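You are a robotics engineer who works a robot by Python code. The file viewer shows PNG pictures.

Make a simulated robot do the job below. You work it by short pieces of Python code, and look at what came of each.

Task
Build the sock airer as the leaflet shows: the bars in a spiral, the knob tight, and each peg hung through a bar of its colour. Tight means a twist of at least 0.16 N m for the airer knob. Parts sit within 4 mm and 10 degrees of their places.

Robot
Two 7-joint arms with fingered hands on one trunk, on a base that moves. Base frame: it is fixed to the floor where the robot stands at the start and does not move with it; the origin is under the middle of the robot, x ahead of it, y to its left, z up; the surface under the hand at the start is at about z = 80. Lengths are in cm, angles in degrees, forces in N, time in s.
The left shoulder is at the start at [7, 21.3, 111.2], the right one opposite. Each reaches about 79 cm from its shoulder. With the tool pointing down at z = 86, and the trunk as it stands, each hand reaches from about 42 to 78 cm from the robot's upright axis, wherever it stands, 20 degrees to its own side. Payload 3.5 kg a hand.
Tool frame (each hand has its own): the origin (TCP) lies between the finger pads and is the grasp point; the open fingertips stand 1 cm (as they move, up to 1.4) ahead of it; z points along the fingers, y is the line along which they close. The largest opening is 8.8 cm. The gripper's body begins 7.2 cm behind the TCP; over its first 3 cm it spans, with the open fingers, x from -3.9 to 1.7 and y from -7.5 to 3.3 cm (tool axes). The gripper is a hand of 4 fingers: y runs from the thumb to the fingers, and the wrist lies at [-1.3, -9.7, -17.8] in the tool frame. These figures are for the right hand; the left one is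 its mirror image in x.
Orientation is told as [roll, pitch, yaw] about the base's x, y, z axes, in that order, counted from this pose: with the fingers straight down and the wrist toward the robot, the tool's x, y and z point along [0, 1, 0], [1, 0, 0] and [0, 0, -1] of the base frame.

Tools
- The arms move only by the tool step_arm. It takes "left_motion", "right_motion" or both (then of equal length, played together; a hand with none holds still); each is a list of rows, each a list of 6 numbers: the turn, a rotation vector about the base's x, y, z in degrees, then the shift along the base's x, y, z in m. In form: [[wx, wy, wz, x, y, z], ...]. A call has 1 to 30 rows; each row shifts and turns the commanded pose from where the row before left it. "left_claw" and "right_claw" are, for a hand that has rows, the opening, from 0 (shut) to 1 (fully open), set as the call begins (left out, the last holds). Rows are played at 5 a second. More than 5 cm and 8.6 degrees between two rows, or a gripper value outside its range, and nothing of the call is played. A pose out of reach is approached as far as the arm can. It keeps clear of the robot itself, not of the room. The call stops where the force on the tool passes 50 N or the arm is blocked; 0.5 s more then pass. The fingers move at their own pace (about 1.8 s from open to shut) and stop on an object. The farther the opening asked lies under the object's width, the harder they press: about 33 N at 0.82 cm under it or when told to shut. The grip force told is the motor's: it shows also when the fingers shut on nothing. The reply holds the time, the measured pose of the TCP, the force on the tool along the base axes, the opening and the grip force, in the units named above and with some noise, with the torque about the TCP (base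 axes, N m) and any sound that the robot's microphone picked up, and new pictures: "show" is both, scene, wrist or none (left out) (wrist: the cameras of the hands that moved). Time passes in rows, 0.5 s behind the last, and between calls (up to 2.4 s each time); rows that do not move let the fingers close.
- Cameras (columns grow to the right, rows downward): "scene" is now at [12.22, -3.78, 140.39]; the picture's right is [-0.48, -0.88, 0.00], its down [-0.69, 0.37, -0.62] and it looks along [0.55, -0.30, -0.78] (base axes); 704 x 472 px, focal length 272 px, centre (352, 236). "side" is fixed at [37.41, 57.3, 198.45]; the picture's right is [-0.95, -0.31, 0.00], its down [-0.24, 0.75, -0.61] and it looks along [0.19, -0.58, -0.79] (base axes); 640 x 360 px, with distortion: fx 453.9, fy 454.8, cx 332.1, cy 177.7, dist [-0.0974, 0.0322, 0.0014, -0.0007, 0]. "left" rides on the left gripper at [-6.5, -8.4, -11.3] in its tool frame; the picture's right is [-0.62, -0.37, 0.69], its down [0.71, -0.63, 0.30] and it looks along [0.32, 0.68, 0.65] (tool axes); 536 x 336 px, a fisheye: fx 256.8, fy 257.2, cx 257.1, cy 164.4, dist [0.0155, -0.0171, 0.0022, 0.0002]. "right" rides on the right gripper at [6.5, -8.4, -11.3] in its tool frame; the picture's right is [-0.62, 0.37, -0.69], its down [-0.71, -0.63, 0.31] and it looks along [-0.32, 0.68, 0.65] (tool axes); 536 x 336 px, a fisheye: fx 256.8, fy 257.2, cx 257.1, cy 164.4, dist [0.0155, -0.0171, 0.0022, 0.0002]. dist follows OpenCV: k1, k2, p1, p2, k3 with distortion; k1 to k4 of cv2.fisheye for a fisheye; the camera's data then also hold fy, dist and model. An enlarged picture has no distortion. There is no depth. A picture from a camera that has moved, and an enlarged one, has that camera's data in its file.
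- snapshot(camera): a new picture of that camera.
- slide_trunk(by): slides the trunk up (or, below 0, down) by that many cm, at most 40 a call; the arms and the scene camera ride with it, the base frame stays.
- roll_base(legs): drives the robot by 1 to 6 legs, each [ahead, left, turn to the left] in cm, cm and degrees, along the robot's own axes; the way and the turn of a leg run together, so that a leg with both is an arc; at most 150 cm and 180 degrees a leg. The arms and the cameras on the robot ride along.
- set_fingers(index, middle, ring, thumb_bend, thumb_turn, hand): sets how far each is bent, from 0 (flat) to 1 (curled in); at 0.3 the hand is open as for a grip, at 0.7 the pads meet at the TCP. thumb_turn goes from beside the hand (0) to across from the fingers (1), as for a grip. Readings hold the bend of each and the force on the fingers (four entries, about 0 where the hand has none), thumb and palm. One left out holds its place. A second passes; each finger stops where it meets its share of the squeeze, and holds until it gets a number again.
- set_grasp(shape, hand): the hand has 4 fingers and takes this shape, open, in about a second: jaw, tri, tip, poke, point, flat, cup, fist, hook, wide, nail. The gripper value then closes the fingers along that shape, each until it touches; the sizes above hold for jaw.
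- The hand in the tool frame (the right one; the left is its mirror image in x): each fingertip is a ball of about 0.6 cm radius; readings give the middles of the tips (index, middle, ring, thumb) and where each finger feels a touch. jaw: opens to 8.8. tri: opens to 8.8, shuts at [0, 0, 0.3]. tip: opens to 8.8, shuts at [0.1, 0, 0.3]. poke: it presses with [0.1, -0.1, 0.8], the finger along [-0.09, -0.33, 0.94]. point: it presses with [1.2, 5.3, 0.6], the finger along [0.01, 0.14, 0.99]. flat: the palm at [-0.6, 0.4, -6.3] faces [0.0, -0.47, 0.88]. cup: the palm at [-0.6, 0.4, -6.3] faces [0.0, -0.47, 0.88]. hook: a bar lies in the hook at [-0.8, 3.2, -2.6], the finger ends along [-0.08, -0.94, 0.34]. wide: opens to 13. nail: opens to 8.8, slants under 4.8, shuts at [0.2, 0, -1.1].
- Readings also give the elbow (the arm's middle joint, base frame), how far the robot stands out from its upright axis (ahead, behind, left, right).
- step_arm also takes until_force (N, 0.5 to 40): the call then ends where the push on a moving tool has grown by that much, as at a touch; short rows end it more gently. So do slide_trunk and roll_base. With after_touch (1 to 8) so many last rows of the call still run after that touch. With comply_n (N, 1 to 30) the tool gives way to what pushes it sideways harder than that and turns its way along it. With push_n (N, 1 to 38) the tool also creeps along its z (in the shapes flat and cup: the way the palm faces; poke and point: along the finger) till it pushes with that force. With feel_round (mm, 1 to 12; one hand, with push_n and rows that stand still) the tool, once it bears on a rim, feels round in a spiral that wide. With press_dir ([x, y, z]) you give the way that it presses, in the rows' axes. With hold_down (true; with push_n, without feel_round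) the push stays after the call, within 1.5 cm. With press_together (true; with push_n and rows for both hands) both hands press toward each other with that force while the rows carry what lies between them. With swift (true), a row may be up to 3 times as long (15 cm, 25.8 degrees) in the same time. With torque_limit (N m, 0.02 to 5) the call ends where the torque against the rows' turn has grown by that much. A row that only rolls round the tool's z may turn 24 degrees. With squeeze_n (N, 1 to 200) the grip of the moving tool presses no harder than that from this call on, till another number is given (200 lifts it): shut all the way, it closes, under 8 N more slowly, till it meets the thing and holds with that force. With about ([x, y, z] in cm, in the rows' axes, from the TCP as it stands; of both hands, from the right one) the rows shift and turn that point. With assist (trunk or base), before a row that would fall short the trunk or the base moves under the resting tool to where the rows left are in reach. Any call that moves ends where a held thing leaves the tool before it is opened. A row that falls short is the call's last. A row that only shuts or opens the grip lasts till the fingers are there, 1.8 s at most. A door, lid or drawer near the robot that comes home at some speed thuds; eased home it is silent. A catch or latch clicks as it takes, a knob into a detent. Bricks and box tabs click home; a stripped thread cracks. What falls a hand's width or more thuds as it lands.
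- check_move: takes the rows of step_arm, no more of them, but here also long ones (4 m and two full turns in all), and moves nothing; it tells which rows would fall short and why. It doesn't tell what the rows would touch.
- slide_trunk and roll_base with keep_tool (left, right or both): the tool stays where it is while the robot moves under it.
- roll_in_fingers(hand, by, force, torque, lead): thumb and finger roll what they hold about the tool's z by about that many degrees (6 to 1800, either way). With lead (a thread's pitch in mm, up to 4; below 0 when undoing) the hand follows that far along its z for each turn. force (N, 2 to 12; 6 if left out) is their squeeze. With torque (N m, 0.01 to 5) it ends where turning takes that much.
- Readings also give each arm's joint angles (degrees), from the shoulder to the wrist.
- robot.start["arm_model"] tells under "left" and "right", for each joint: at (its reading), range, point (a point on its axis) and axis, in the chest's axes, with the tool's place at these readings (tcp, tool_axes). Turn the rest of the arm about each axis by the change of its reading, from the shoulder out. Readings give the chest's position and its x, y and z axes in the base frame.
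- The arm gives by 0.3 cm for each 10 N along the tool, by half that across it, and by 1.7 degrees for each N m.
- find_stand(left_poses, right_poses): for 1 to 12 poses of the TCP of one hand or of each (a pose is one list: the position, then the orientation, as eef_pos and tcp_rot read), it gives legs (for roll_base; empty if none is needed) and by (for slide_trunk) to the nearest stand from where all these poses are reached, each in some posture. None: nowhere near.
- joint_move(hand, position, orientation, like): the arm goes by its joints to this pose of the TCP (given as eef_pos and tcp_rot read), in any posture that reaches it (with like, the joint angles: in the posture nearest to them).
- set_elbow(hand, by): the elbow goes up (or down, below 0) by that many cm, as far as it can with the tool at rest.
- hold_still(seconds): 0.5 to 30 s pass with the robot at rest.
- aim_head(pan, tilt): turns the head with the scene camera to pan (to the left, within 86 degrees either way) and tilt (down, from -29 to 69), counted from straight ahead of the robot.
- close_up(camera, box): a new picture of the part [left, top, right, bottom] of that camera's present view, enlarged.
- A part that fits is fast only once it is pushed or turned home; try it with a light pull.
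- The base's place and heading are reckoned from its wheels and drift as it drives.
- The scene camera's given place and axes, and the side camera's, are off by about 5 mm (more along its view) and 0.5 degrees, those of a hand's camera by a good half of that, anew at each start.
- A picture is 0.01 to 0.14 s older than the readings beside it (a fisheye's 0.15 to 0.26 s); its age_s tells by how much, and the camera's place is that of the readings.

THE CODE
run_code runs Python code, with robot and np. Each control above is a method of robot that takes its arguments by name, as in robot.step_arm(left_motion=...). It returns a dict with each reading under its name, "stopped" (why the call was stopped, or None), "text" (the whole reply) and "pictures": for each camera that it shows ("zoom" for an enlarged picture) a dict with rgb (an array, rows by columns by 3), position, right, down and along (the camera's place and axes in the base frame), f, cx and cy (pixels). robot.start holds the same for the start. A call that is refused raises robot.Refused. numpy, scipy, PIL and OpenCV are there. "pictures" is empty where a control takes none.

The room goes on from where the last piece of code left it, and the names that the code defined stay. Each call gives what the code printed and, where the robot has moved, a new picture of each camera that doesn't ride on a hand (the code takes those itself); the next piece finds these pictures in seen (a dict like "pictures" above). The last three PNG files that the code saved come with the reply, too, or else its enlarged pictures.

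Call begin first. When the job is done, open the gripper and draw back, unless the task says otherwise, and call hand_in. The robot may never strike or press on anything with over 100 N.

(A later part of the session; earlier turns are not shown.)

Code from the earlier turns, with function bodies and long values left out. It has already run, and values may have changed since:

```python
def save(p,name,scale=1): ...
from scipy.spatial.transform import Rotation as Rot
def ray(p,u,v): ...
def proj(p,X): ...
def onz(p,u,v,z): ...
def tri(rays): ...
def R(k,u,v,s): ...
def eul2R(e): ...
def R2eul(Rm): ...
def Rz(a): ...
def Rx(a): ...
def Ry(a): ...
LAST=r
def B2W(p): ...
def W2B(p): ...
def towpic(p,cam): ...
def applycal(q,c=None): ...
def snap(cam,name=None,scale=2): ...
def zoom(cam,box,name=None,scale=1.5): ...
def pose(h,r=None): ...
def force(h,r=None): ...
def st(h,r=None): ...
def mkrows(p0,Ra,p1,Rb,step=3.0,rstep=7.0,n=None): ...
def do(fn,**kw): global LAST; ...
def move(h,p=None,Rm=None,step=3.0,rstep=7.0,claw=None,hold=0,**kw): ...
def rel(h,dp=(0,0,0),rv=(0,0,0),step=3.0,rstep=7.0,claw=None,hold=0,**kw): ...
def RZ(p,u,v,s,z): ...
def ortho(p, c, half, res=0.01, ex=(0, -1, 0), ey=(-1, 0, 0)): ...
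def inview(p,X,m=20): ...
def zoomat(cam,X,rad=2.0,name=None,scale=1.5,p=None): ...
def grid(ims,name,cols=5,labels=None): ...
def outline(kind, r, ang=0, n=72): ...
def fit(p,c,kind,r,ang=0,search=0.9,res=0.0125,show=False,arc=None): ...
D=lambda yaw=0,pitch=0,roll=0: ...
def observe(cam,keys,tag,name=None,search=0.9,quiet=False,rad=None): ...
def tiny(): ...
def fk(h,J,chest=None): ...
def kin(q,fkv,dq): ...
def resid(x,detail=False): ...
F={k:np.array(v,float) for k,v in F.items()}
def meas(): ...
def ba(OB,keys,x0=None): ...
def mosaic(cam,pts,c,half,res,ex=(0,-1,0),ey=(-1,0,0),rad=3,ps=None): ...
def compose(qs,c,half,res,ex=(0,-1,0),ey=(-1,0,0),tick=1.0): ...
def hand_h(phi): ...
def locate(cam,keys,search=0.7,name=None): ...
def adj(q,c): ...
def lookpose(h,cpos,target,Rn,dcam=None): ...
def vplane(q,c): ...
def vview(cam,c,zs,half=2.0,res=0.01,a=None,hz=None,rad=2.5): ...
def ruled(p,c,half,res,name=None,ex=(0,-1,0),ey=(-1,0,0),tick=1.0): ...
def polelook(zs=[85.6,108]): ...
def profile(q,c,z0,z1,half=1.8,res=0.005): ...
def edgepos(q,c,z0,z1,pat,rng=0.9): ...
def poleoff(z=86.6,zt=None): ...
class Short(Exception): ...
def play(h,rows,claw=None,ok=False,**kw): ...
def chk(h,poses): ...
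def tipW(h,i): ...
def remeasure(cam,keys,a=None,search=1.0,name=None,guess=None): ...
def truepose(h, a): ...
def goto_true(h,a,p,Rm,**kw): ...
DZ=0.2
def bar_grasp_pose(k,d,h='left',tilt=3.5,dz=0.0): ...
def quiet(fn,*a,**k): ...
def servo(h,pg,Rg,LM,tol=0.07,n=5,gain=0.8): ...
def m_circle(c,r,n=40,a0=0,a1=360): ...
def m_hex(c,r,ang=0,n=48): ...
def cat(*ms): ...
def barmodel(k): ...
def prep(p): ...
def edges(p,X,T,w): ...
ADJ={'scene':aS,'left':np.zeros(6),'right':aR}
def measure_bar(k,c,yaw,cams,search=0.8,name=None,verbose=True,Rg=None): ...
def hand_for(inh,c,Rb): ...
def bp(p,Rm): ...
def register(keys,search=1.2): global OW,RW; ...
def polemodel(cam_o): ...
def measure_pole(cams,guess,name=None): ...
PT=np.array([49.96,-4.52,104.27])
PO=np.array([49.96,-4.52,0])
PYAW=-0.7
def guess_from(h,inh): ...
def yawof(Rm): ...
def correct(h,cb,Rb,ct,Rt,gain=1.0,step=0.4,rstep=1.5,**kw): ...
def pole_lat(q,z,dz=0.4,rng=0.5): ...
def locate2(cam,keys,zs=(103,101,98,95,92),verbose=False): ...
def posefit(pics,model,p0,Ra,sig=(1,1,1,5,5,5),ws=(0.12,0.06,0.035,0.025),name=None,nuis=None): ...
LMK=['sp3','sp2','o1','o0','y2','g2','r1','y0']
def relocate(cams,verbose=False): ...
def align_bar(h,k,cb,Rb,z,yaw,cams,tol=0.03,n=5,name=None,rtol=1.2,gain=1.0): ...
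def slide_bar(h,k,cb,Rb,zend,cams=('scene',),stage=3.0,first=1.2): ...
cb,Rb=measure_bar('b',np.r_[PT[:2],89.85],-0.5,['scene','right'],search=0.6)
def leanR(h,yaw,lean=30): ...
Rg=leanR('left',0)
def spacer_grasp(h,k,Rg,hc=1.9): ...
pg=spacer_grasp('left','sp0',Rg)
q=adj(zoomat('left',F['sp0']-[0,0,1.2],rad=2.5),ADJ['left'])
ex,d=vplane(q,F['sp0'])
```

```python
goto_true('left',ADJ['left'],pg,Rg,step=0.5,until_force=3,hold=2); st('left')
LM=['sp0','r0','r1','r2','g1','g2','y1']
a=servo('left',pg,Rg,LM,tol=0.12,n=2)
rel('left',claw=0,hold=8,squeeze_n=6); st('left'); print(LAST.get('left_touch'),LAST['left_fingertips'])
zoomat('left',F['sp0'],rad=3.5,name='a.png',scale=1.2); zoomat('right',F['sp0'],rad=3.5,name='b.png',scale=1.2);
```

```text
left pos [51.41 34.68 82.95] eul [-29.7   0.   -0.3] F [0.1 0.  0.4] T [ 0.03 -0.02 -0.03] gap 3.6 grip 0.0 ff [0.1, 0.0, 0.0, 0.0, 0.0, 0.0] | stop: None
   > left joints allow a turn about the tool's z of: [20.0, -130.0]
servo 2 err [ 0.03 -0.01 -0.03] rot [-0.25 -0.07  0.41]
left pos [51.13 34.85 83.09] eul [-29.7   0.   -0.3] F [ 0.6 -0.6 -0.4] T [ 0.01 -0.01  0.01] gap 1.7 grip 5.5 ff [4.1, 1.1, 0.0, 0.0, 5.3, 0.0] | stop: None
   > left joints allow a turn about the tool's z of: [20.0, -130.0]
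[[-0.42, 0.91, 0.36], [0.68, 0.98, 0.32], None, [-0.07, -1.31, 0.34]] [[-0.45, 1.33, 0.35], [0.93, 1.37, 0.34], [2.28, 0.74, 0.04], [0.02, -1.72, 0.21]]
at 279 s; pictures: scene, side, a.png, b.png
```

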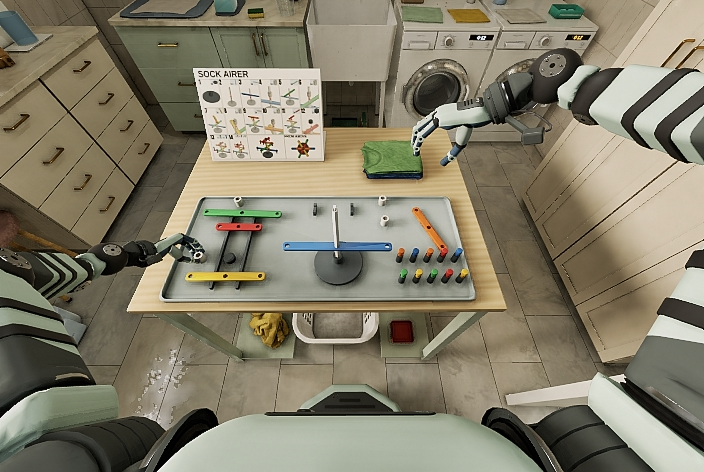

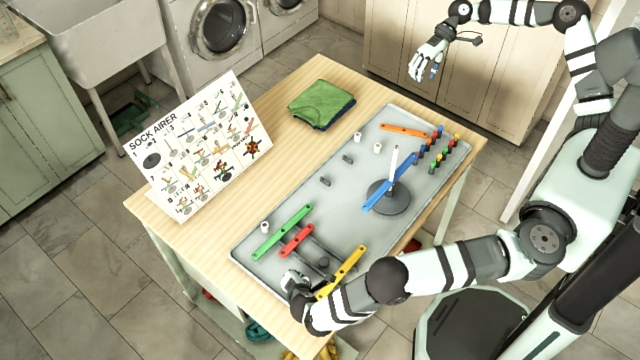

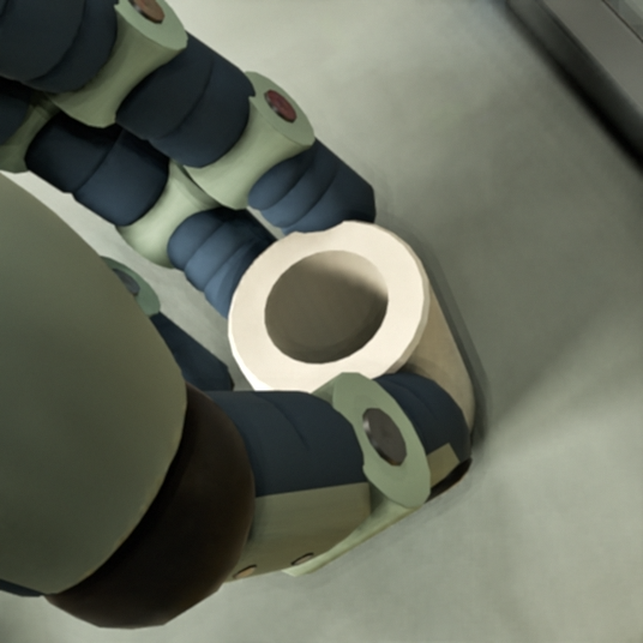

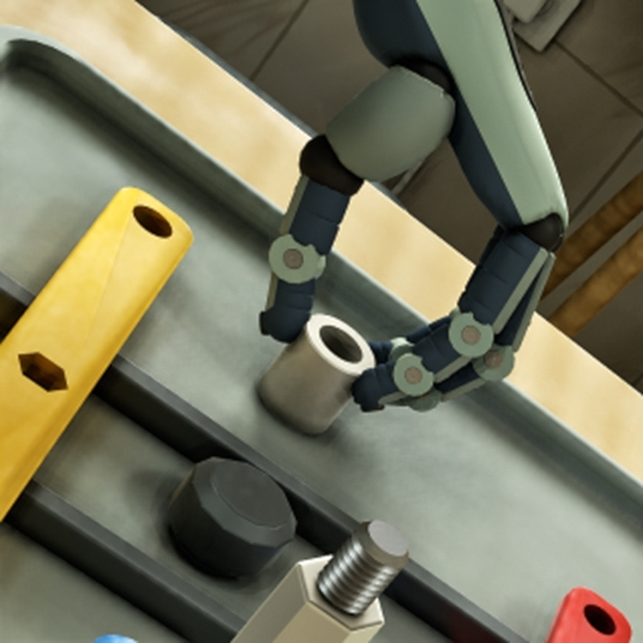

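```python
rel('left',claw=0,hold=2,squeeze_n=9)
pT,RT=truepose('left',quiet(locate,'left',['r0','r1','r2','g1','g2','y1'])); inh=(RT.T@(F['sp0']-pT),RT.T)
rel('left',(0,0,3),step=0.7); rel('left',(0,0,25),step=3)
move('left',*hand_for(inh,PO+[0,0,111],Rz(-45)),step=2.5); rel('left',(0,0,-1.8),step=0.5,hold=3); st('left'); print(LAST.get('left_touch'))
relocate(['scene','right'],True)
c,Rs=guess_from('left',inh); print(c)
ims=[]
for cam in ['scene','right']:
    q=adj(zoomat(cam,c-[0,0,2],rad=3.5),ADJ[cam]); ex,d=vplane(q,PT); ims.append(ruled(q,np.r_[PT[:2],107.3],(2.2,3.6),0.01,None,ex=ex,ey=(0,0,-1)))
grid(ims,'a.png')
```

```text
left pos [ 49.85  -4.35 108.81] eul [-29.9  -0.1 -45.4] F [-0.3  0.2 -0.4] T [ 0.01  0.   -0.02] gap 1.49 grip 9.3 ff [7.1, 1.4, 0.1, 0.1, 8.4, 0.0] | stop: None
   > left joints allow a turn about the tool's z of: [60.0, -90.0]
[[-0.51, 0.89, 0.31], [0.71, 0.95, 0.44], None, [-0.12, -1.25, 0.27]]
scene ['sp3', 'sp2', 'o1', 'o0', 'y2', 'g2', 'r1', 'y0'] [(103, np.float64(-0.015), 6.6), (100, np.float64(-0.025), 8.7), (96, np.float64(-0.022), 7.8), (92, np.float64(-0.027), 3.5)] [ 0.04 -0.02 -0.01 -0.01 -0.02  0.01] cost 2.7
right ['sp3', 'sp2', 'y2', 'g2', 'r1', 'y0'] [(103, np.float64(0.018), 4.8), (100, np.float64(0.005), 4.3), (96, np.float64(0.005), 4.0), (92, np.float64(0.0), 5.3)] [-0.01 -0.15 -0.02  0.06  0.06 -0.21] cost 5.6
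[ 49.93  -4.54 109.06]
at 289 s; pictures: scene, side, a.png
```

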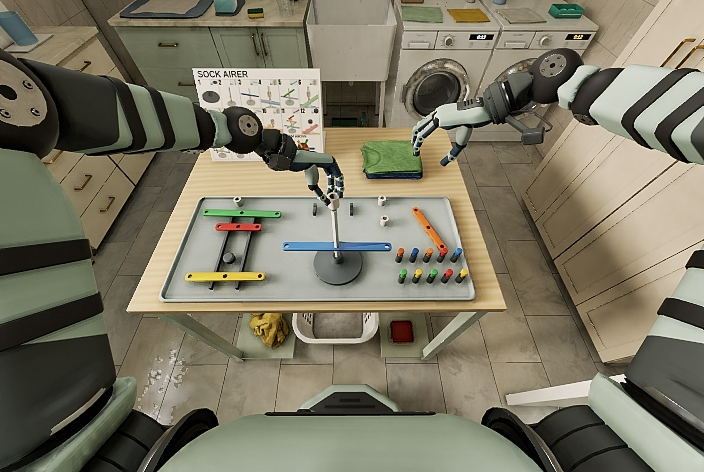

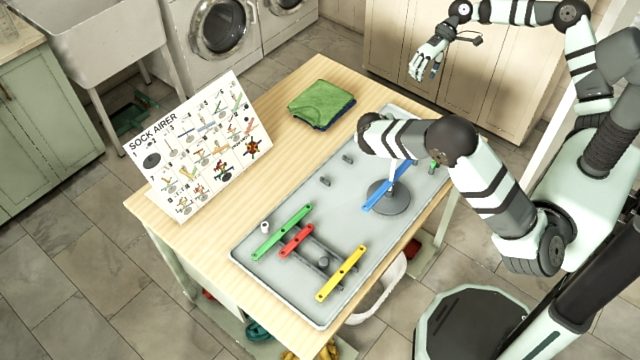

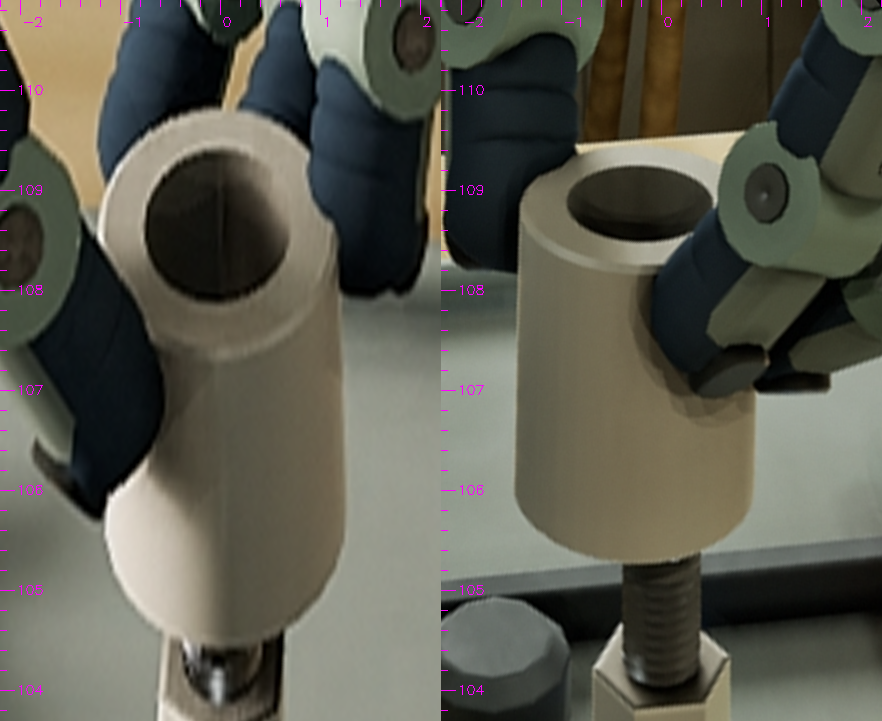

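```python
def m_sil(o,r,z0,z1,n=12):
    a=np.arctan2(o[1],o[0]); b=np.arccos(min(1,r/np.hypot(o[0],o[1]))); zs=np.linspace(z0,z1,n); Pm=[]
    for s in(1,-1): Pm+=[[r*np.cos(a+s*b),r*np.sin(a+s*b),z] for z in zs]
    return np.array(Pm),np.tile([0,0,1.],(2*n,1))
def m_front(o,r,z,n=20,w=75):
    a=np.degrees(np.arctan2(o[1],o[0])); return m_circle([0,0,z],r,n,a-w,a+w)
def spacermodel(o): return cat(m_circle([0,0,0],0.725),m_sil(o,1.195,-0.25,-2.65,16),m_front(o,1.19,-2.8))
def measure_spacer(c,Rs,cams,search=0.7,name=None):
    pics=[];rays=[]
    for cam in cams:
        q=adj(zoomat(cam,c-[0,0,1.3],rad=2.8),ADJ[cam]); pics.append(q)
        o=fit(q,c,'c',0.725,search=search)
        if o is not None and o['q']>0.5 and abs(o['r']-0.725)<0.06: rays.append(ray(q,*o['uv']))
    if len(rays)>=2: c=tri(rays)[0]
    elif len(rays)==1: oo,d=rays[0]; c=oo+d*((c-oo)@d)
    c2,R2,inl,nu=posefit(pics,spacermodel,c,Rs,sig=(1,1,1,5,5,.01),ws=(0.15,0.1,0.06,0.035,0.025),name=name)
    ax=R2[:,2]; rv=np.cross([0,0,1],ax); R2=Rot.from_rotvec(rv).as_matrix()
    print('spacer',c2,'bottom off',(c2-ax*2.8-PT)[:2],'tilt',np.degrees(rv)[:2].round(1),len(rays),inl); return c2,R2
def align_sp(h,cs,Rs,z,cams,tol=0.03,n=5,name=None,rtol=1.2,gain=0.8):
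    ct=np.r_[PT[:2],z-2.8]
    for i in range(n+1):
        cbm=cs-Rs[:,2]*2.8; e=ct-cbm; er=Rot.from_matrix(Rs.T).as_rotvec(degrees=True)
        if np.linalg.norm(e[:2])<tol and abs(e[2])<0.15 and np.abs(er).max()<rtol: print('aligned',e,er); return cs,Rs,True
        if i==n: break
        g,Rg=correct(h,cbm,Rs,ct,np.eye(3) if np.abs(er).max()>rtol*0.7 else Rs,gain=gain if np.linalg.norm(e)<0.2 and np.abs(er).max()<2 else 1,step=0.3,rstep=1.0,hold=3)
        relocate(cams); cs,Rs=measure_spacer(g+Rg[:,2]*2.8,Rg,cams,search=0.4,name=name)
    return cs,Rs,False
CS=['scene','right']
cs,Rs=measure_spacer(c,np.eye(3),CS,name='b.png')
cs,Rs,ok=align_sp('left',cs,Rs,108.7,CS,tol=0.12,n=2,rtol=2); print(ok)
if ok: cs,Rs,ok=align_sp('left',cs,Rs,107.35,CS,tol=0.03,n=4,name='a.png'); print(ok)
```

```text
spacer [ 49.74  -4.5  108.85] bottom off [-0.26 -0.06] tilt [-1.5  0.9] 2 s63/92 r76/92
spacer [ 49.97  -4.45 108.79] bottom off [0.01 0.08] tilt [0.1 0.1] 2 s57/92 r77/92
aligned [-0.01 -0.08 -0.09] [-0.07 -0.07  0.  ]
True
spacer [ 50.07  -4.53 107.32] bottom off [ 0.12 -0.02] tilt [-0.  -0.1] 2 s71/92 r73/92
spacer [ 49.9   -4.58 107.32] bottom off [-0.06 -0.06] tilt [0. 0.] 2 s66/92 r75/92
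spacer [ 49.95  -4.55 107.36] bottom off [-0.01 -0.02] tilt [ 0. -0.] 2 s69/92 r76/92
aligned [ 0.01  0.02 -0.01] [-0.01  0.01  0.  ]
True
at 294 s; pictures: scene, side, b.png, a.png
```

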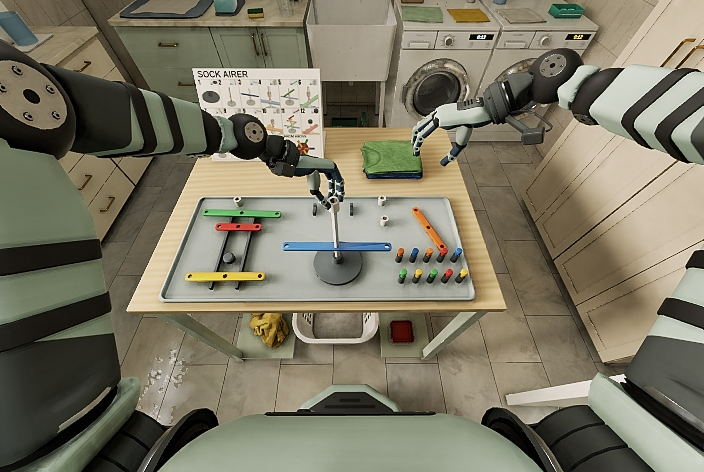

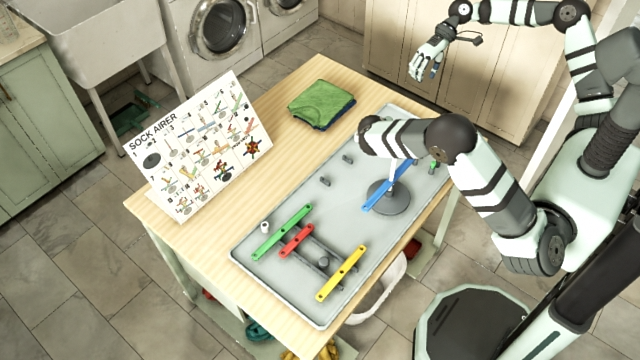

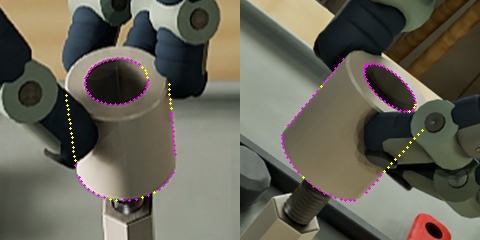

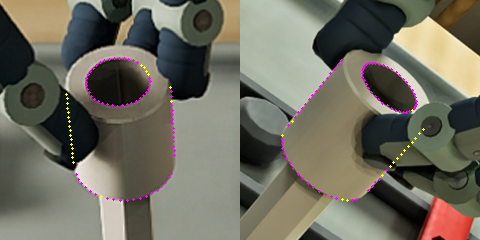

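```python
r=rel('left',(0,0,-0.7),step=0.14,hold=3,until_force=2); st('left')
cs,Rs=measure_spacer(cs-[0,0,0.7],Rs,CS,search=0.5)
if not r['stopped'] and cs[2]<106.85:
    r=rel('left',(0,0,-7),step=0.35,hold=2,until_force=2.5); st('left')
zoomat('right',[50,-4.5,102],rad=7,name='a.png',scale=1.2); zoomat('scene',[50,-4.5,102],rad=7,name='b.png',scale=1.2);
```

```text
left pos [ 50.23  -4.34 106.58] eul [-28.1   0.5 -45.5] F [0.2 0.3 0.5] T [-0.01  0.01  0.  ] gap 1.49 grip 8.9 ff [7.1, 1.4, 0.0, 0.1, 8.3, 0.1] | stop: None
   > left joints allow a turn about the tool's z of: [60.0, -80.0]
spacer [ 49.97  -4.47 106.63] bottom off [0.01 0.04] tilt [-0.  0.] 2 s67/92 r73/92
left pos [50.09 -4.38 99.42] eul [-28.1   0.5 -45.5] F [0.3 0.2 0. ] T [-0.02 -0.01  0.01] gap 1.49 grip 9.6 ff [7.2, 1.4, 0.0, 0.1, 8.3, 0.0] | stop: None
   > left joints allow a turn about the tool's z of: [60.0, -80.0]
at 301 s; pictures: scene, side, a.png, b.png
```

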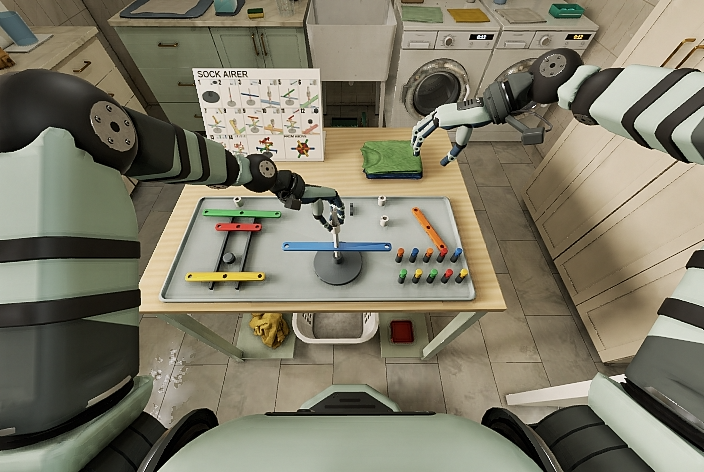

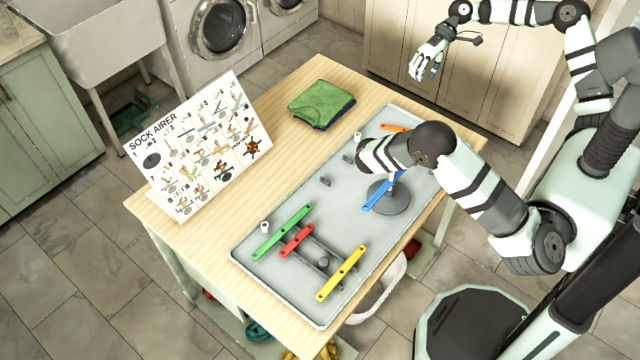

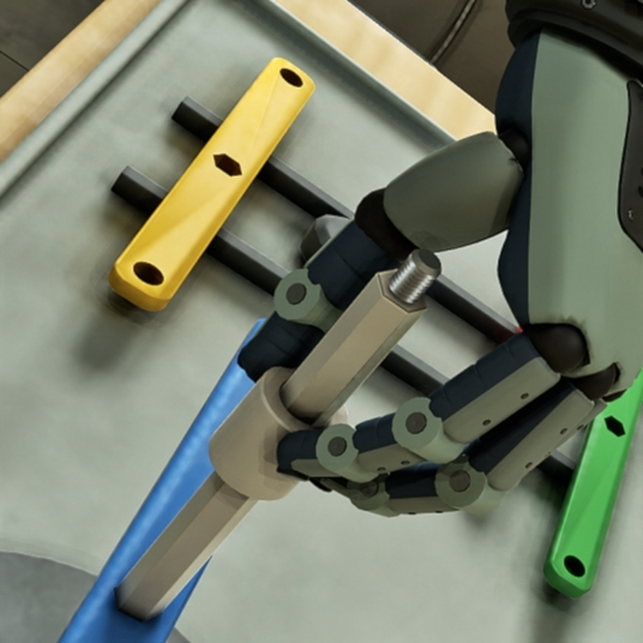

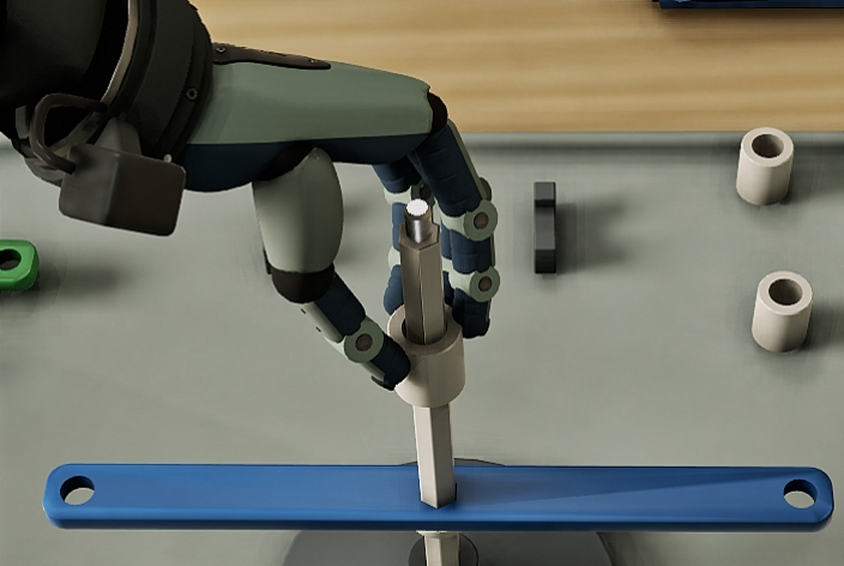

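```python
def heard(r=None): return [l for l in (r or LAST)['text'].split('\n') if 'heard' in l]
r=rel('left',(0,0,-6.0),step=0.35,until_force=2.5); st('left')
if not r['stopped']:
    r=rel('left',(0,0,-1.1),step=0.1,until_force=2); st('left')
    rel('left',claw=0.45,hold=5); st('left')
    p0,Rm=pose('left'); away=Rm[:,0].copy(); away[2]=0; away/=np.linalg.norm(away)
    rel('left',away*4+[0,0,2.5],step=0.7,until_force=3); rel('left',away*5+[0,8,8],step=2,hold=2)
relocate(CS); measure_spacer(np.r_[PT[:2],92.7],np.eye(3),CS,search=0.3,name='a.png');
```

```text
left pos [50.14 -4.45 93.7 ] eul [-28.1   0.5 -45.5] F [ 0.5 -0.4  0. ] T [-0.01  0.01  0.  ] gap 1.49 grip 8.8 ff [7.3, 1.6, 0.0, 0.0, 8.1, 0.0] | stop: None
   > left joints allow a turn about the tool's z of: [60.0, -100.0]
left pos [49.95 -4.41 92.6 ] eul [-28.1   0.5 -45.5] F [ 0.3 -0.7  0.6] T [-0.02 -0.02 -0.02] gap 1.55 grip 9.1 ff [7.5, 2.1, 0.0, 0.0, 8.5, 0.0] | stop: None
   > left joints allow a turn about the tool's z of: [60.0, -100.0]
left pos [49.9  -4.37 92.62] eul [-28.1   0.5 -45.5] F [-0.6 -0.1  0.6] T [ 0.02  0.02 -0.01] gap 3.96 grip 0.1 ff [0.1, 0.1, 0.0, 0.1, 0.0, 0.1] | stop: None
   > left joints allow a turn about the tool's z of: [60.0, -100.0]
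spacer [49.87 -4.52 92.69] bottom off [-0.06  0.03] tilt [ 0.4 -0.6] 2 s64/92 r46/92
at 315 s; pictures: scene, side, a.png
```

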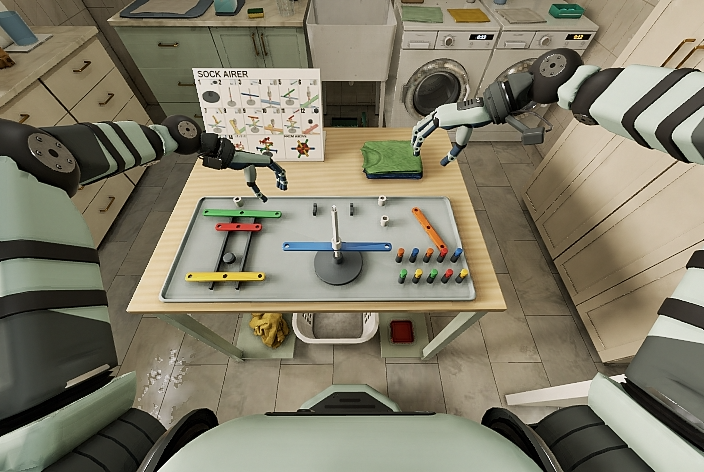

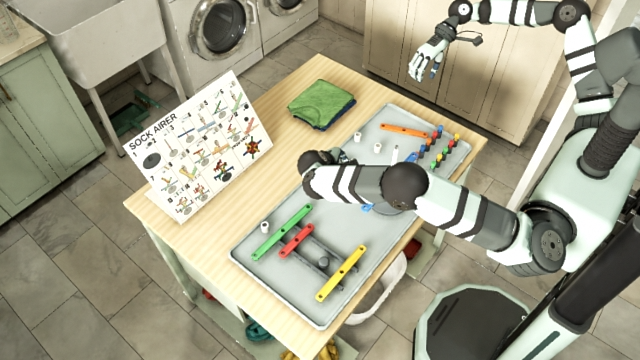

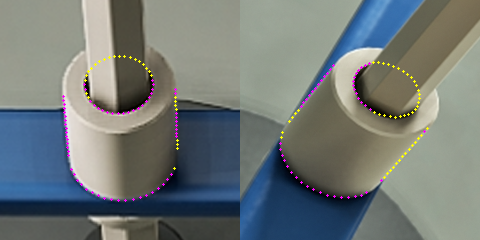

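```python
pg,Rg=bar_grasp_pose('g',4.8,dz=0.0); print(pg,R2eul(Rg))
print(chk('left',[([60,28,100],Rg),(pg+[0,0,3],Rg),(pg,Rg)]))
pg1=spacer_grasp('left','sp1',leanR('left',0)); print(chk('left',[([60,28,100],Rg),(pg1+[0,0,3],leanR('left',0)),(pg1,leanR('left',0))]))
```

```text
[67.39 31.06 82.54] [-3.5   0.   -2.13]
every row is in reach
left hand would fall short: row 2, 3 (row 2: the arm is stretched; short by 5.3 cm and 8.0 degrees; no clear posture reaches the last pose from here; it does with the base 10.0 cm ahead and 0.0 to the left and the trunk moved by -15.0; with assist the robot looks for a place from which the rows are in reach)
at 315 s; pictures: scene, side
```

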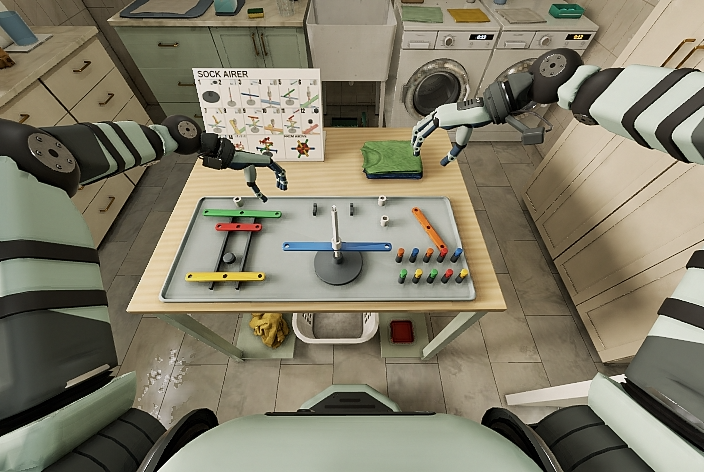

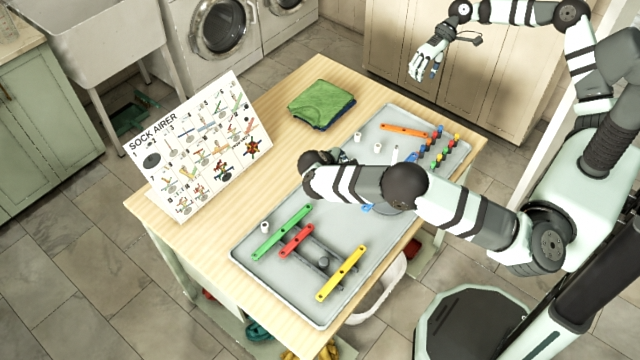

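```python
def grasp_bar(h,k,pg,Rg,LM,op=0.375):
    move(h,pg+[0,0,9],Rg,claw=op); move(h,pg+[0,0,2.5],Rg,hold=3,step=1.5)
    a=locate(h,LM); goto_true(h,a,pg,Rg,step=0.5,until_force=3,hold=2); st(h)
    a=servo(h,pg,Rg,LM,tol=0.09,n=4,gain=0.7)
    return a
move('left',[60,28,100],Rg)
LM=['g0','g1','g2','sp1','r1','r2']
a=grasp_bar('left','g',pg,Rg,LM)
p0,Rm=pose('left'); zoomat('left',p0+[0,-1.5,0],rad=5,name='a.png',scale=1.2);
```

```text
locate left [('g1', [-0.03, -0.03]), ('g2', [-0.03, -0.1]), ('sp1', [-0.0, -0.01]), ('r1', [-0.09, -0.04]), ('r2', [-0.08, -0.07])] adj [-0.01 -0.    0.14  0.03  0.03  0.05] cost 2.8
left pos [67.38 31.06 82.71] eul [-3.2  0.1 -2.2] F [-0.3 -0.3 -0.4] T [-0.03 -0.03 -0.01] gap 3.4 grip 0.1 ff [0.1, 0.0, 0.0, 0.0, 0.1, 0.0] | stop: None
   > left joints allow a turn about the tool's z of: [0.0, -60.0]
servo 4 err [ 0.12 -0.15 -0.07] rot [-0.43 -0.11  0.02]
at 324 s; pictures: scene, side, a.png
```

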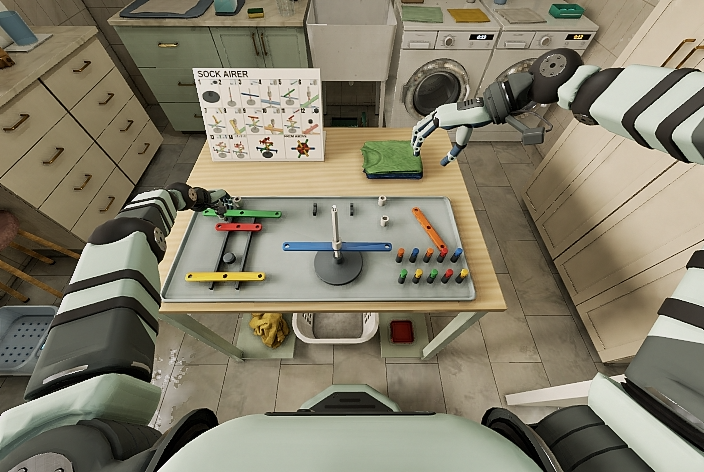

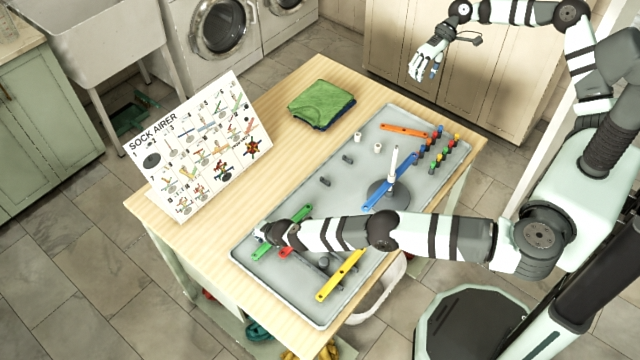

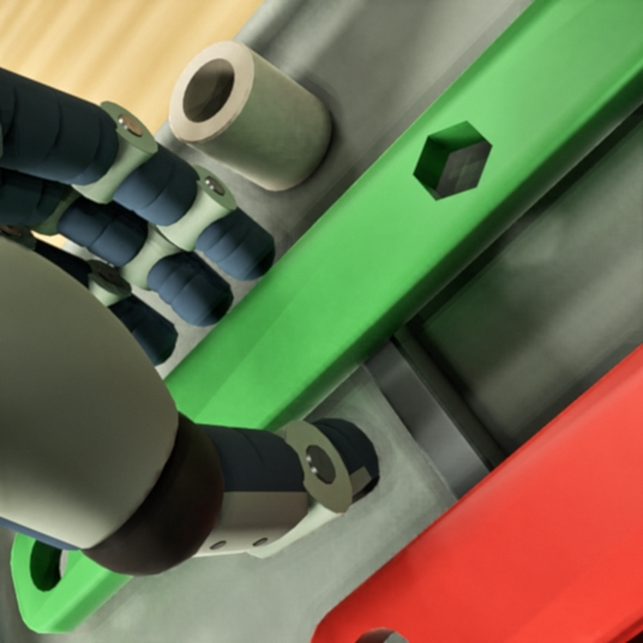

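```python
def close_bar(h,f=13):
    rel(h,claw=0,hold=8,squeeze_n=6); st(h); t=LAST.get(h+'_touch'); print(t)
    if not(t and t[3] and t[0] and t[3][2]>-0.2 and t[0][2]>-0.2): raise Short('bad grip')
    rel(h,claw=0,hold=3,squeeze_n=f); t=LAST.get(h+'_touch'); print(t,LAST[h+'_finger forces'])
    if not(t and t[3] and t[0] and t[3][2]>-0.2 and t[0][2]>-0.2): raise Short('bad grip')
def inhand_bar(h,k,c,yaw,LM):
    ADJ[h]=quiet(locate,h,LM); cb,Rb=measure_bar(k,c,yaw,[h,'scene'],search=0.9)
    pT,RT=truepose(h,ADJ[h]); inh=(RT.T@(cb-pT),RT.T@Rb); print('inhand',inh[0]); return inh
close_bar('left')
rel('left',(-1,0,2.5),step=0.5,hold=3); st('left')
inh=inhand_bar('left','g',F['g1']+[-0.7,0,2.4],2,['r0','r1','r2','sp1'])
for yaw in (60,-120):
    way=[hand_for(inh,[60,24,100],Rz(0)),hand_for(inh,[54,16,110],Rz(yaw/2)),hand_for(inh,PO+[0,0,109],Rz(yaw)),hand_for(inh,PO+[0,0,100],Rz(yaw)),hand_for(inh,PO+[0,0,93.4],Rz(yaw))]
    print(yaw,chk('left',way)[:150])
tiny()
```

```text
left pos [67.18 31.07 82.56] eul [-3.2  0.  -2.1] F [0.3 0.  0.3] T [-0.01  0.01 -0.02] gap 2.02 grip 6.4 ff [3.1, 1.6, 1.1, 0.1, 5.8, 0.1] | stop: None
   > left joints allow a turn about the tool's z of: [0.0, -60.0]
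[[-0.52, 1.21, 0.3], [0.88, 1.07, 0.3], [2.37, 0.98, 0.03], [0.05, -1.31, 0.18]]
[[-0.5, 1.19, 0.33], [0.77, 1.11, 0.3], [2.26, 0.95, -0.07], [-0.01, -1.33, 0.19]] [6.1, 3.9, 1.6, 0.0, 11.7, 0.0]
left pos [66.08 30.84 84.95] eul [-3.5  0.1 -2.2] F [ 0.  -0.6  0.2] T [0.03 0.   0.  ] gap 1.96 grip 13.2 ff [6.2, 4.0, 1.5, 0.0, 11.8, 0.0] | stop: None
   > left joints allow a turn about the tool's z of: [10.0, -70.0]
bar g [66.37 26.23 84.86] eul [ 2.1 -0.6  2.6] [(0, 'l'), (1, 'l'), (0, 's'), (1, 's'), (-1, 's')] l45/48 l37/40 s114/128 s75/88 s76/88 sd [-0.02  0.03 -0.05  0.01 -0.03  0.01]
inhand [-4.54  0.44  0.34]
60 every row is in reach
-120 every row is in reach
at 330 s; pictures: scene, side, t.png
```

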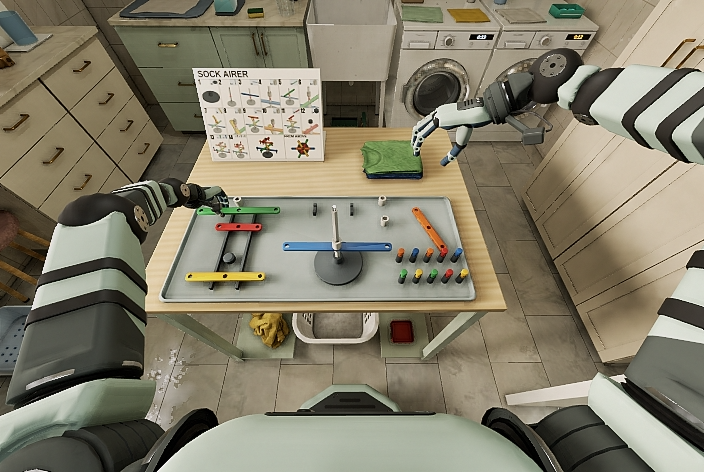

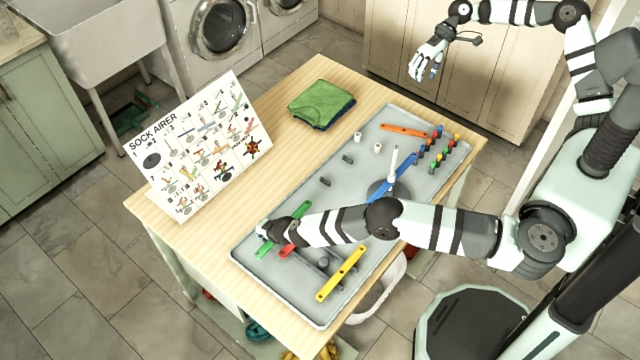

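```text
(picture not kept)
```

```python
def carry_bar(h,k,inh,yaw,via,cams):
    for c,y in via: move(h,*hand_for(inh,c,Rz(y)),step=2,rstep=5)
    move(h,*hand_for(inh,PO+[0,0,109.5],Rz(yaw)),step=2,rstep=5); rel(h,(0,0,-1.8),step=0.5,hold=3); st(h)
    relocate(cams); c,Rb=guess_from(h,inh)
    return measure_bar(k,c,yawof(Rb),cams,search=1.0,name='a.png')
LMK=['sp3','sp2','sp1','o1','o0','y2','r1','y0']; ZS=(103,101,98,95)
F['B0']=np.array([50.07,8.44,89.9]); 
CS=['scene','right','left']
yg=-120+PYAW
cb,Rb=carry_bar('left','g',inh,yg,[([62,25,98],0),([55,16,110],-50)],CS)
```

```text
left pos [ 53.8   -6.83 107.52] eul [  -5.9    0.6 -125.9] F [-0.6 -0.3  0.1] T [-0.01 -0.04  0.02] gap 1.81 grip 13.2 ff [8.0, 2.8, 1.9, 0.0, 12.7, 0.0] | stop: None
   > left joints allow a turn about the tool's z of: [0.0, -140.0]
bar g [ 49.88  -4.55 107.08] eul [   3.4    2.8 -122. ] [(0, 's'), (-1, 's'), (0, 'r'), (1, 'r'), (0, 'l'), (1, 'l')] s43/88 s65/73 r48/48 r38/40 l26/48 l21/40 sd [-0.02 -0.04 -0.04 -0.01 -0.04  0.02 -0.01 -0.01  0.  ]
at 341 s; pictures: scene, side, a.png
```

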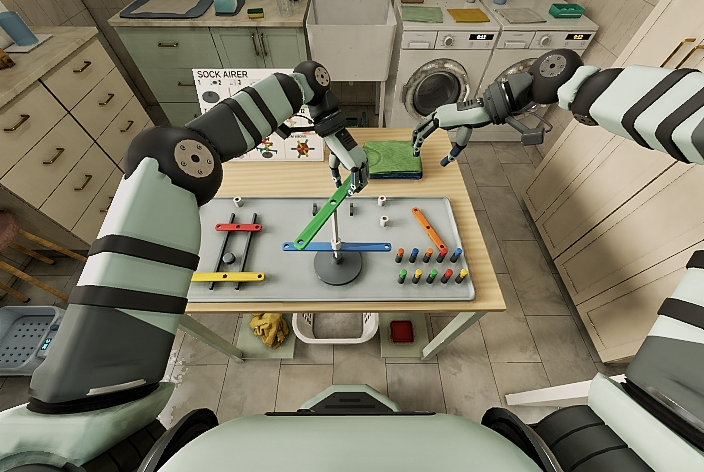

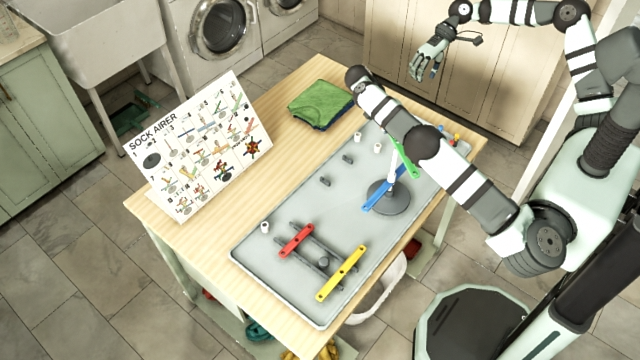

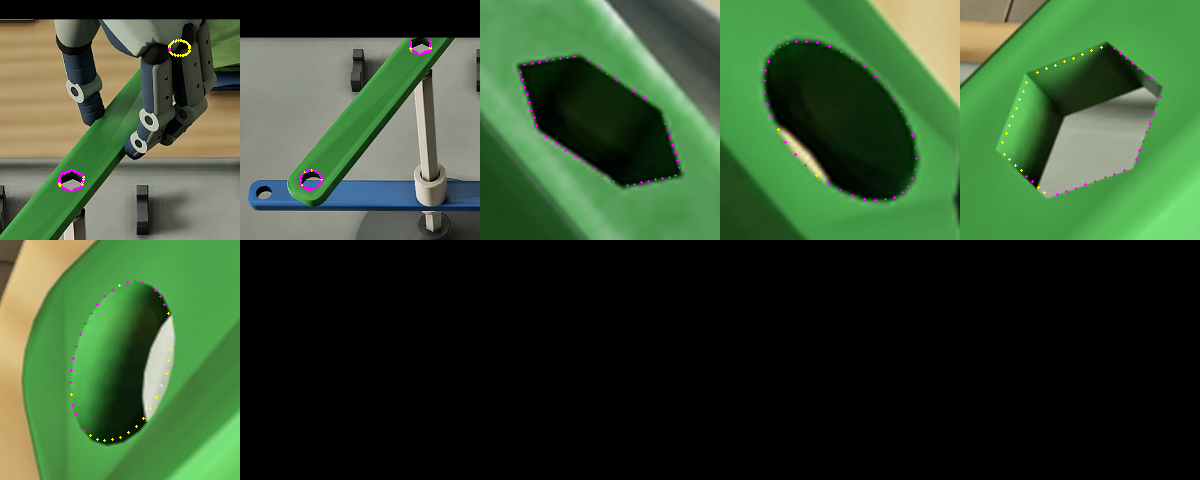

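```python
CS=['scene','right']
cb,Rb=measure_bar('g',cb,yawof(Rb),CS,search=0.5,Rg=Rb)
cb,Rb,ok=align_bar('left','g',cb,Rb,106.7,yg,CS,tol=0.12,n=3,rtol=2); print(ok)
if ok: cb,Rb,ok=align_bar('left','g',cb,Rb,105.3,yg,CS,tol=0.03,n=5,name='a.png',gain=0.8); print(ok)
st('left')
```

```text
bar g [ 49.87  -4.55 107.08] eul [   3.4    3.1 -122. ] [(0, 's'), (-1, 's'), (0, 'r'), (1, 'r')] s59/100 s49/53 r48/48 r38/40 sd [-0.   -0.05  0.02 -0.    0.01 -0.  ]
left pos [ 53.76  -6.78 107.27] eul [  -7.6   -1.1 -125.2] F [ 0.8 -0.3 -1.1] T [-0.03 -0.02 -0.01] gap 1.81 grip 13.2 ff [7.9, 2.7, 2.4, 0.0, 12.9, 0.1] | stop: stopped in row 5 (left hand): the arm was blocked (arm near the robot's body); the commanded pose is now the measured one
   > left joints allow a turn about the tool's z of: [0.0, -140.0]
   > stops so far: 1
   > stopped in row 5 (left hand): the arm was blocked (arm near the robot's body); the commanded pose is now the measured one
Traceback (most recent call last):
  File "code66", line 9, in align_bar
    g,Rg=correct(h,cb,Rb,ct,Rt if np.abs(er).max()>rtol*0.7 else Rb,gain=gain if np.linalg.norm(e)<0.3 else 1,step=0.3,rstep=1.0,hold=3)
         ~~~~~~~^^^^^^^^^^^^^^^^^^^^^^^^^^^^^^^^^^^^^^^^^^^^^^^^^^^^^^^^^^^^^^^^^^^^^^^^^^^^^^^^^^^^^^^^^^^^^^^^^^^^^^^^^^^^^^^^^^^^^^^^
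  File "code63", line 8, in correct
    rel(h,dp,np.degrees(rv),step=step,rstep=rstep,**kw); return cb+(np.array(ct)-cb)*gain,dR@Rb
    ~~~^^^^^^^^^^^^^^^^^^^^^^^^^^^^^^^^^^^^^^^^^^^^^^^^
  File "code9", line 54, in rel
    return play(h,mkrows(np.zeros(3),np.eye(3),dp,Rot.from_rotvec(rv,degrees=True).as_matrix(),step,rstep)+[[0]*6]*hold,claw,**kw)
  File "code39", line 11, in play
    if not ok and not any(a in kw for a in('until_force','torque_limit','feel_round')): st(h); raise Short(r['stopped'])
                                                                                               ^^^^^^^^^^^^^^^^^^^^^^^^^
Short: stopped in row 5 (left hand): the arm was blocked (arm near the robot's body); the commanded pose is now the measured one
at 343 s; pictures: scene, side, 1850_zoom.png, 1851_zoom.png, 1852_zoom.png
```

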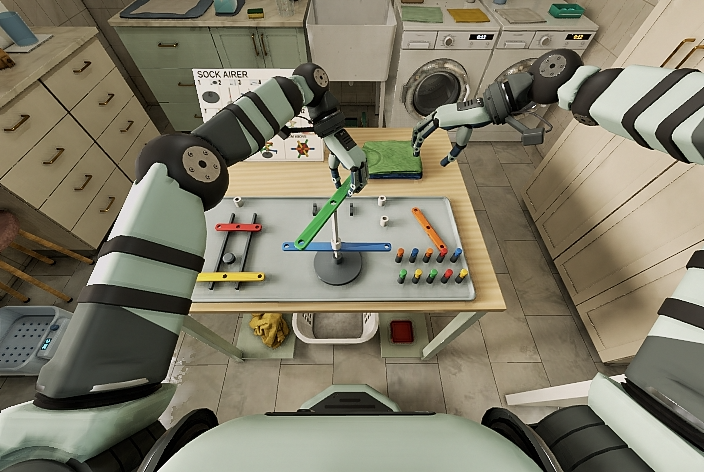

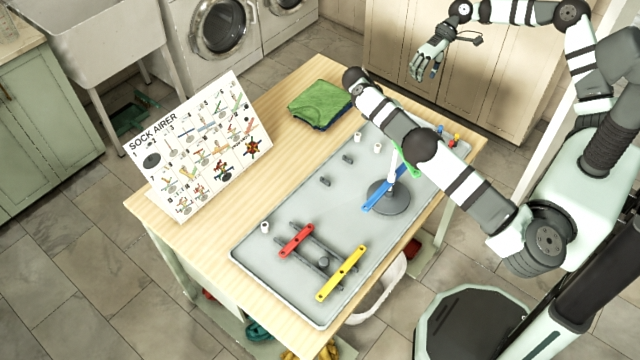

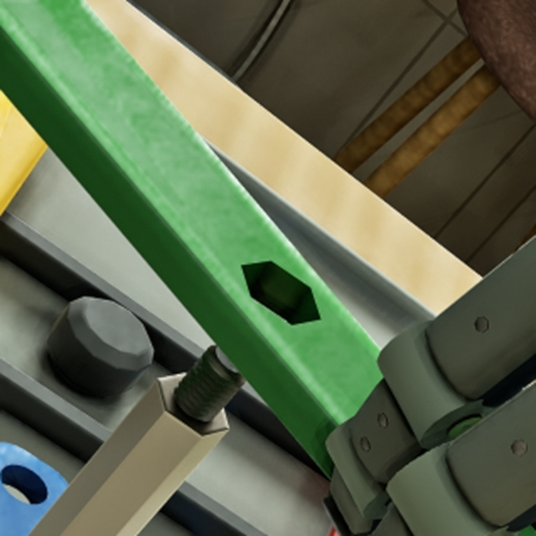

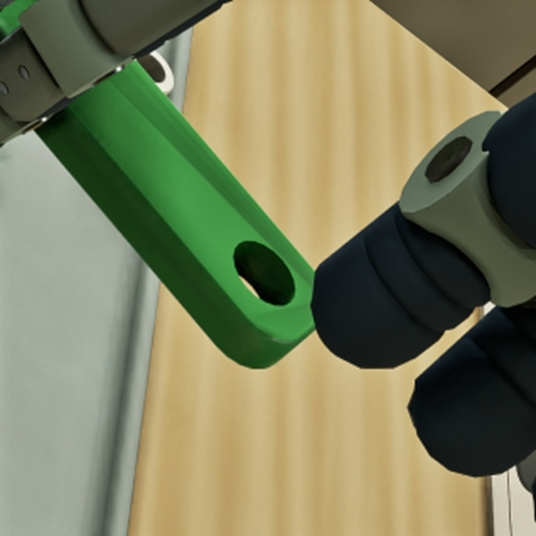

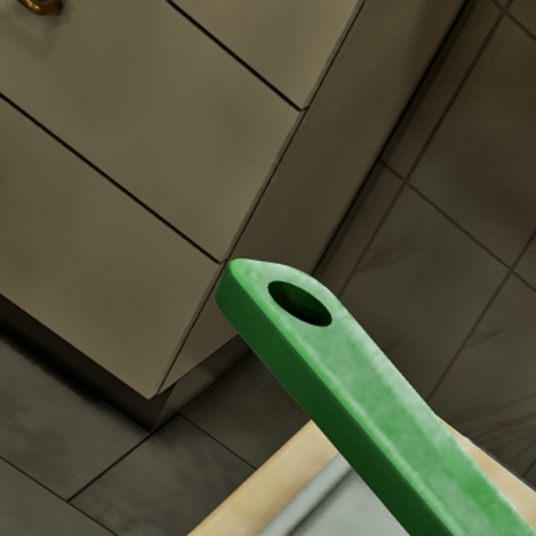

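```python
print(LAST['left_joint angles'],B2W(LAST['left_elbow']))
print(chk('left',[(pose('left')[0]+[0,0,2],pose('left')[1])]))
rel('left',(0,0,2),step=0.5); print(LAST['left_joint angles'],B2W(LAST['left_elbow']))
do('set_elbow',hand='left',by=-4); st('left'); print(LAST['left_joint angles'],B2W(LAST['left_elbow'])); tiny()
```

```text
[109.4, -0.9, 38.3, 39.4, -12.8, -92.3, -88.6] [ 34.96  11.21 127.92]
every row is in reach
left pos [ 53.7   -6.86 107.6 ] eul [  -7.5   -1.1 -125.1] F [ 0.  -0.3  0.6] T [-0.03 -0.02  0.  ] gap 1.81 grip 13.9 ff [7.8, 2.7, 2.5, 0.1, 12.8, 0.0] | stop: stopped in row 3 (left hand): the arm was blocked (arm near the robot's body); the commanded pose is now the measured one
   > left joints allow a turn about the tool's z of: [0.0, -140.0]
   > stops so far: 2
   > stopped in row 3 (left hand): the arm was blocked (arm near the robot's body); the commanded pose is now the measured one
Traceback (most recent call last):
  File "code82", line 4, in <module>
    rel('left',(0,0,2),step=0.5); print(LAST['left_joint angles'],B2W(LAST['left_elbow']))
    ~~~^^^^^^^^^^^^^^^^^^^^^^^^^
  File "code9", line 54, in rel
    return play(h,mkrows(np.zeros(3),np.eye(3),dp,Rot.from_rotvec(rv,degrees=True).as_matrix(),step,rstep)+[[0]*6]*hold,claw,**kw)
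  File "code39", line 11, in play
    if not ok and not any(a in kw for a in('until_force','torque_limit','feel_round')): st(h); raise Short(r['stopped'])
                                                                                               ^^^^^^^^^^^^^^^^^^^^^^^^^
Short: stopped in row 3 (left hand): the arm was blocked (arm near the robot's body); the commanded pose is now the measured one
at 344 s; pictures: scene, side
```

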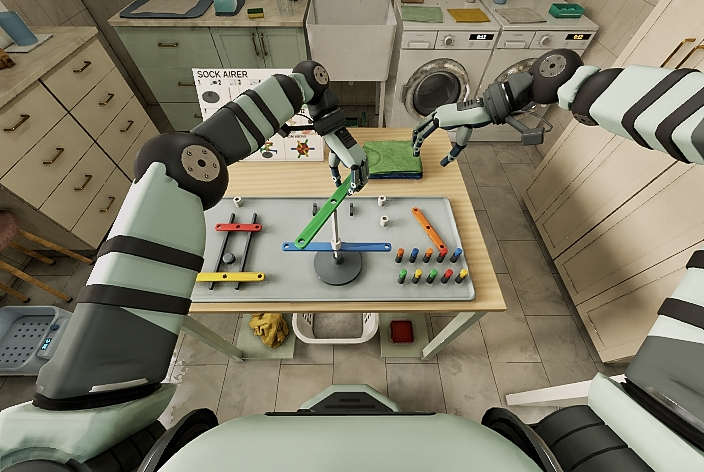

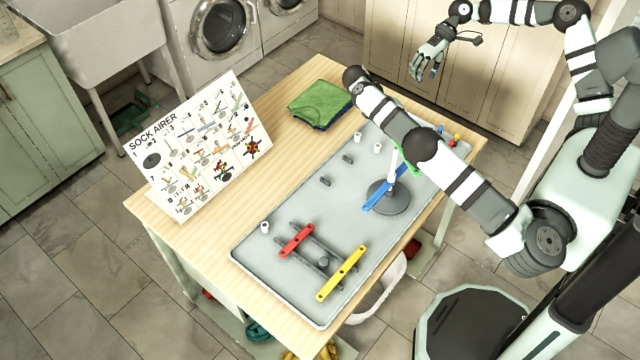

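```python
do('set_elbow',hand='left',by=4); st('left'); print(LAST['left_joint angles'],B2W(LAST['left_elbow'])); tiny()
```

```text
left pos [ 53.66  -6.87 107.63] eul [  -7.5   -1.1 -125.2] F [-0.6 -0.3 -0.2] T [-0.01 -0.    0.02] gap 1.82 grip 13.0 ff [7.9, 2.6, 2.2, 0.0, 12.8, 0.0] | stop: None
   > left hand out of reach, approached as far as the arm can: row 1
   > stops so far: 2
[110.5, -1.2, 38.8, 40.2, -6.7, -92.2, -93.8] [ 34.98  11.04 128.49]
at 344 s; pictures: scene, side, t.png
```

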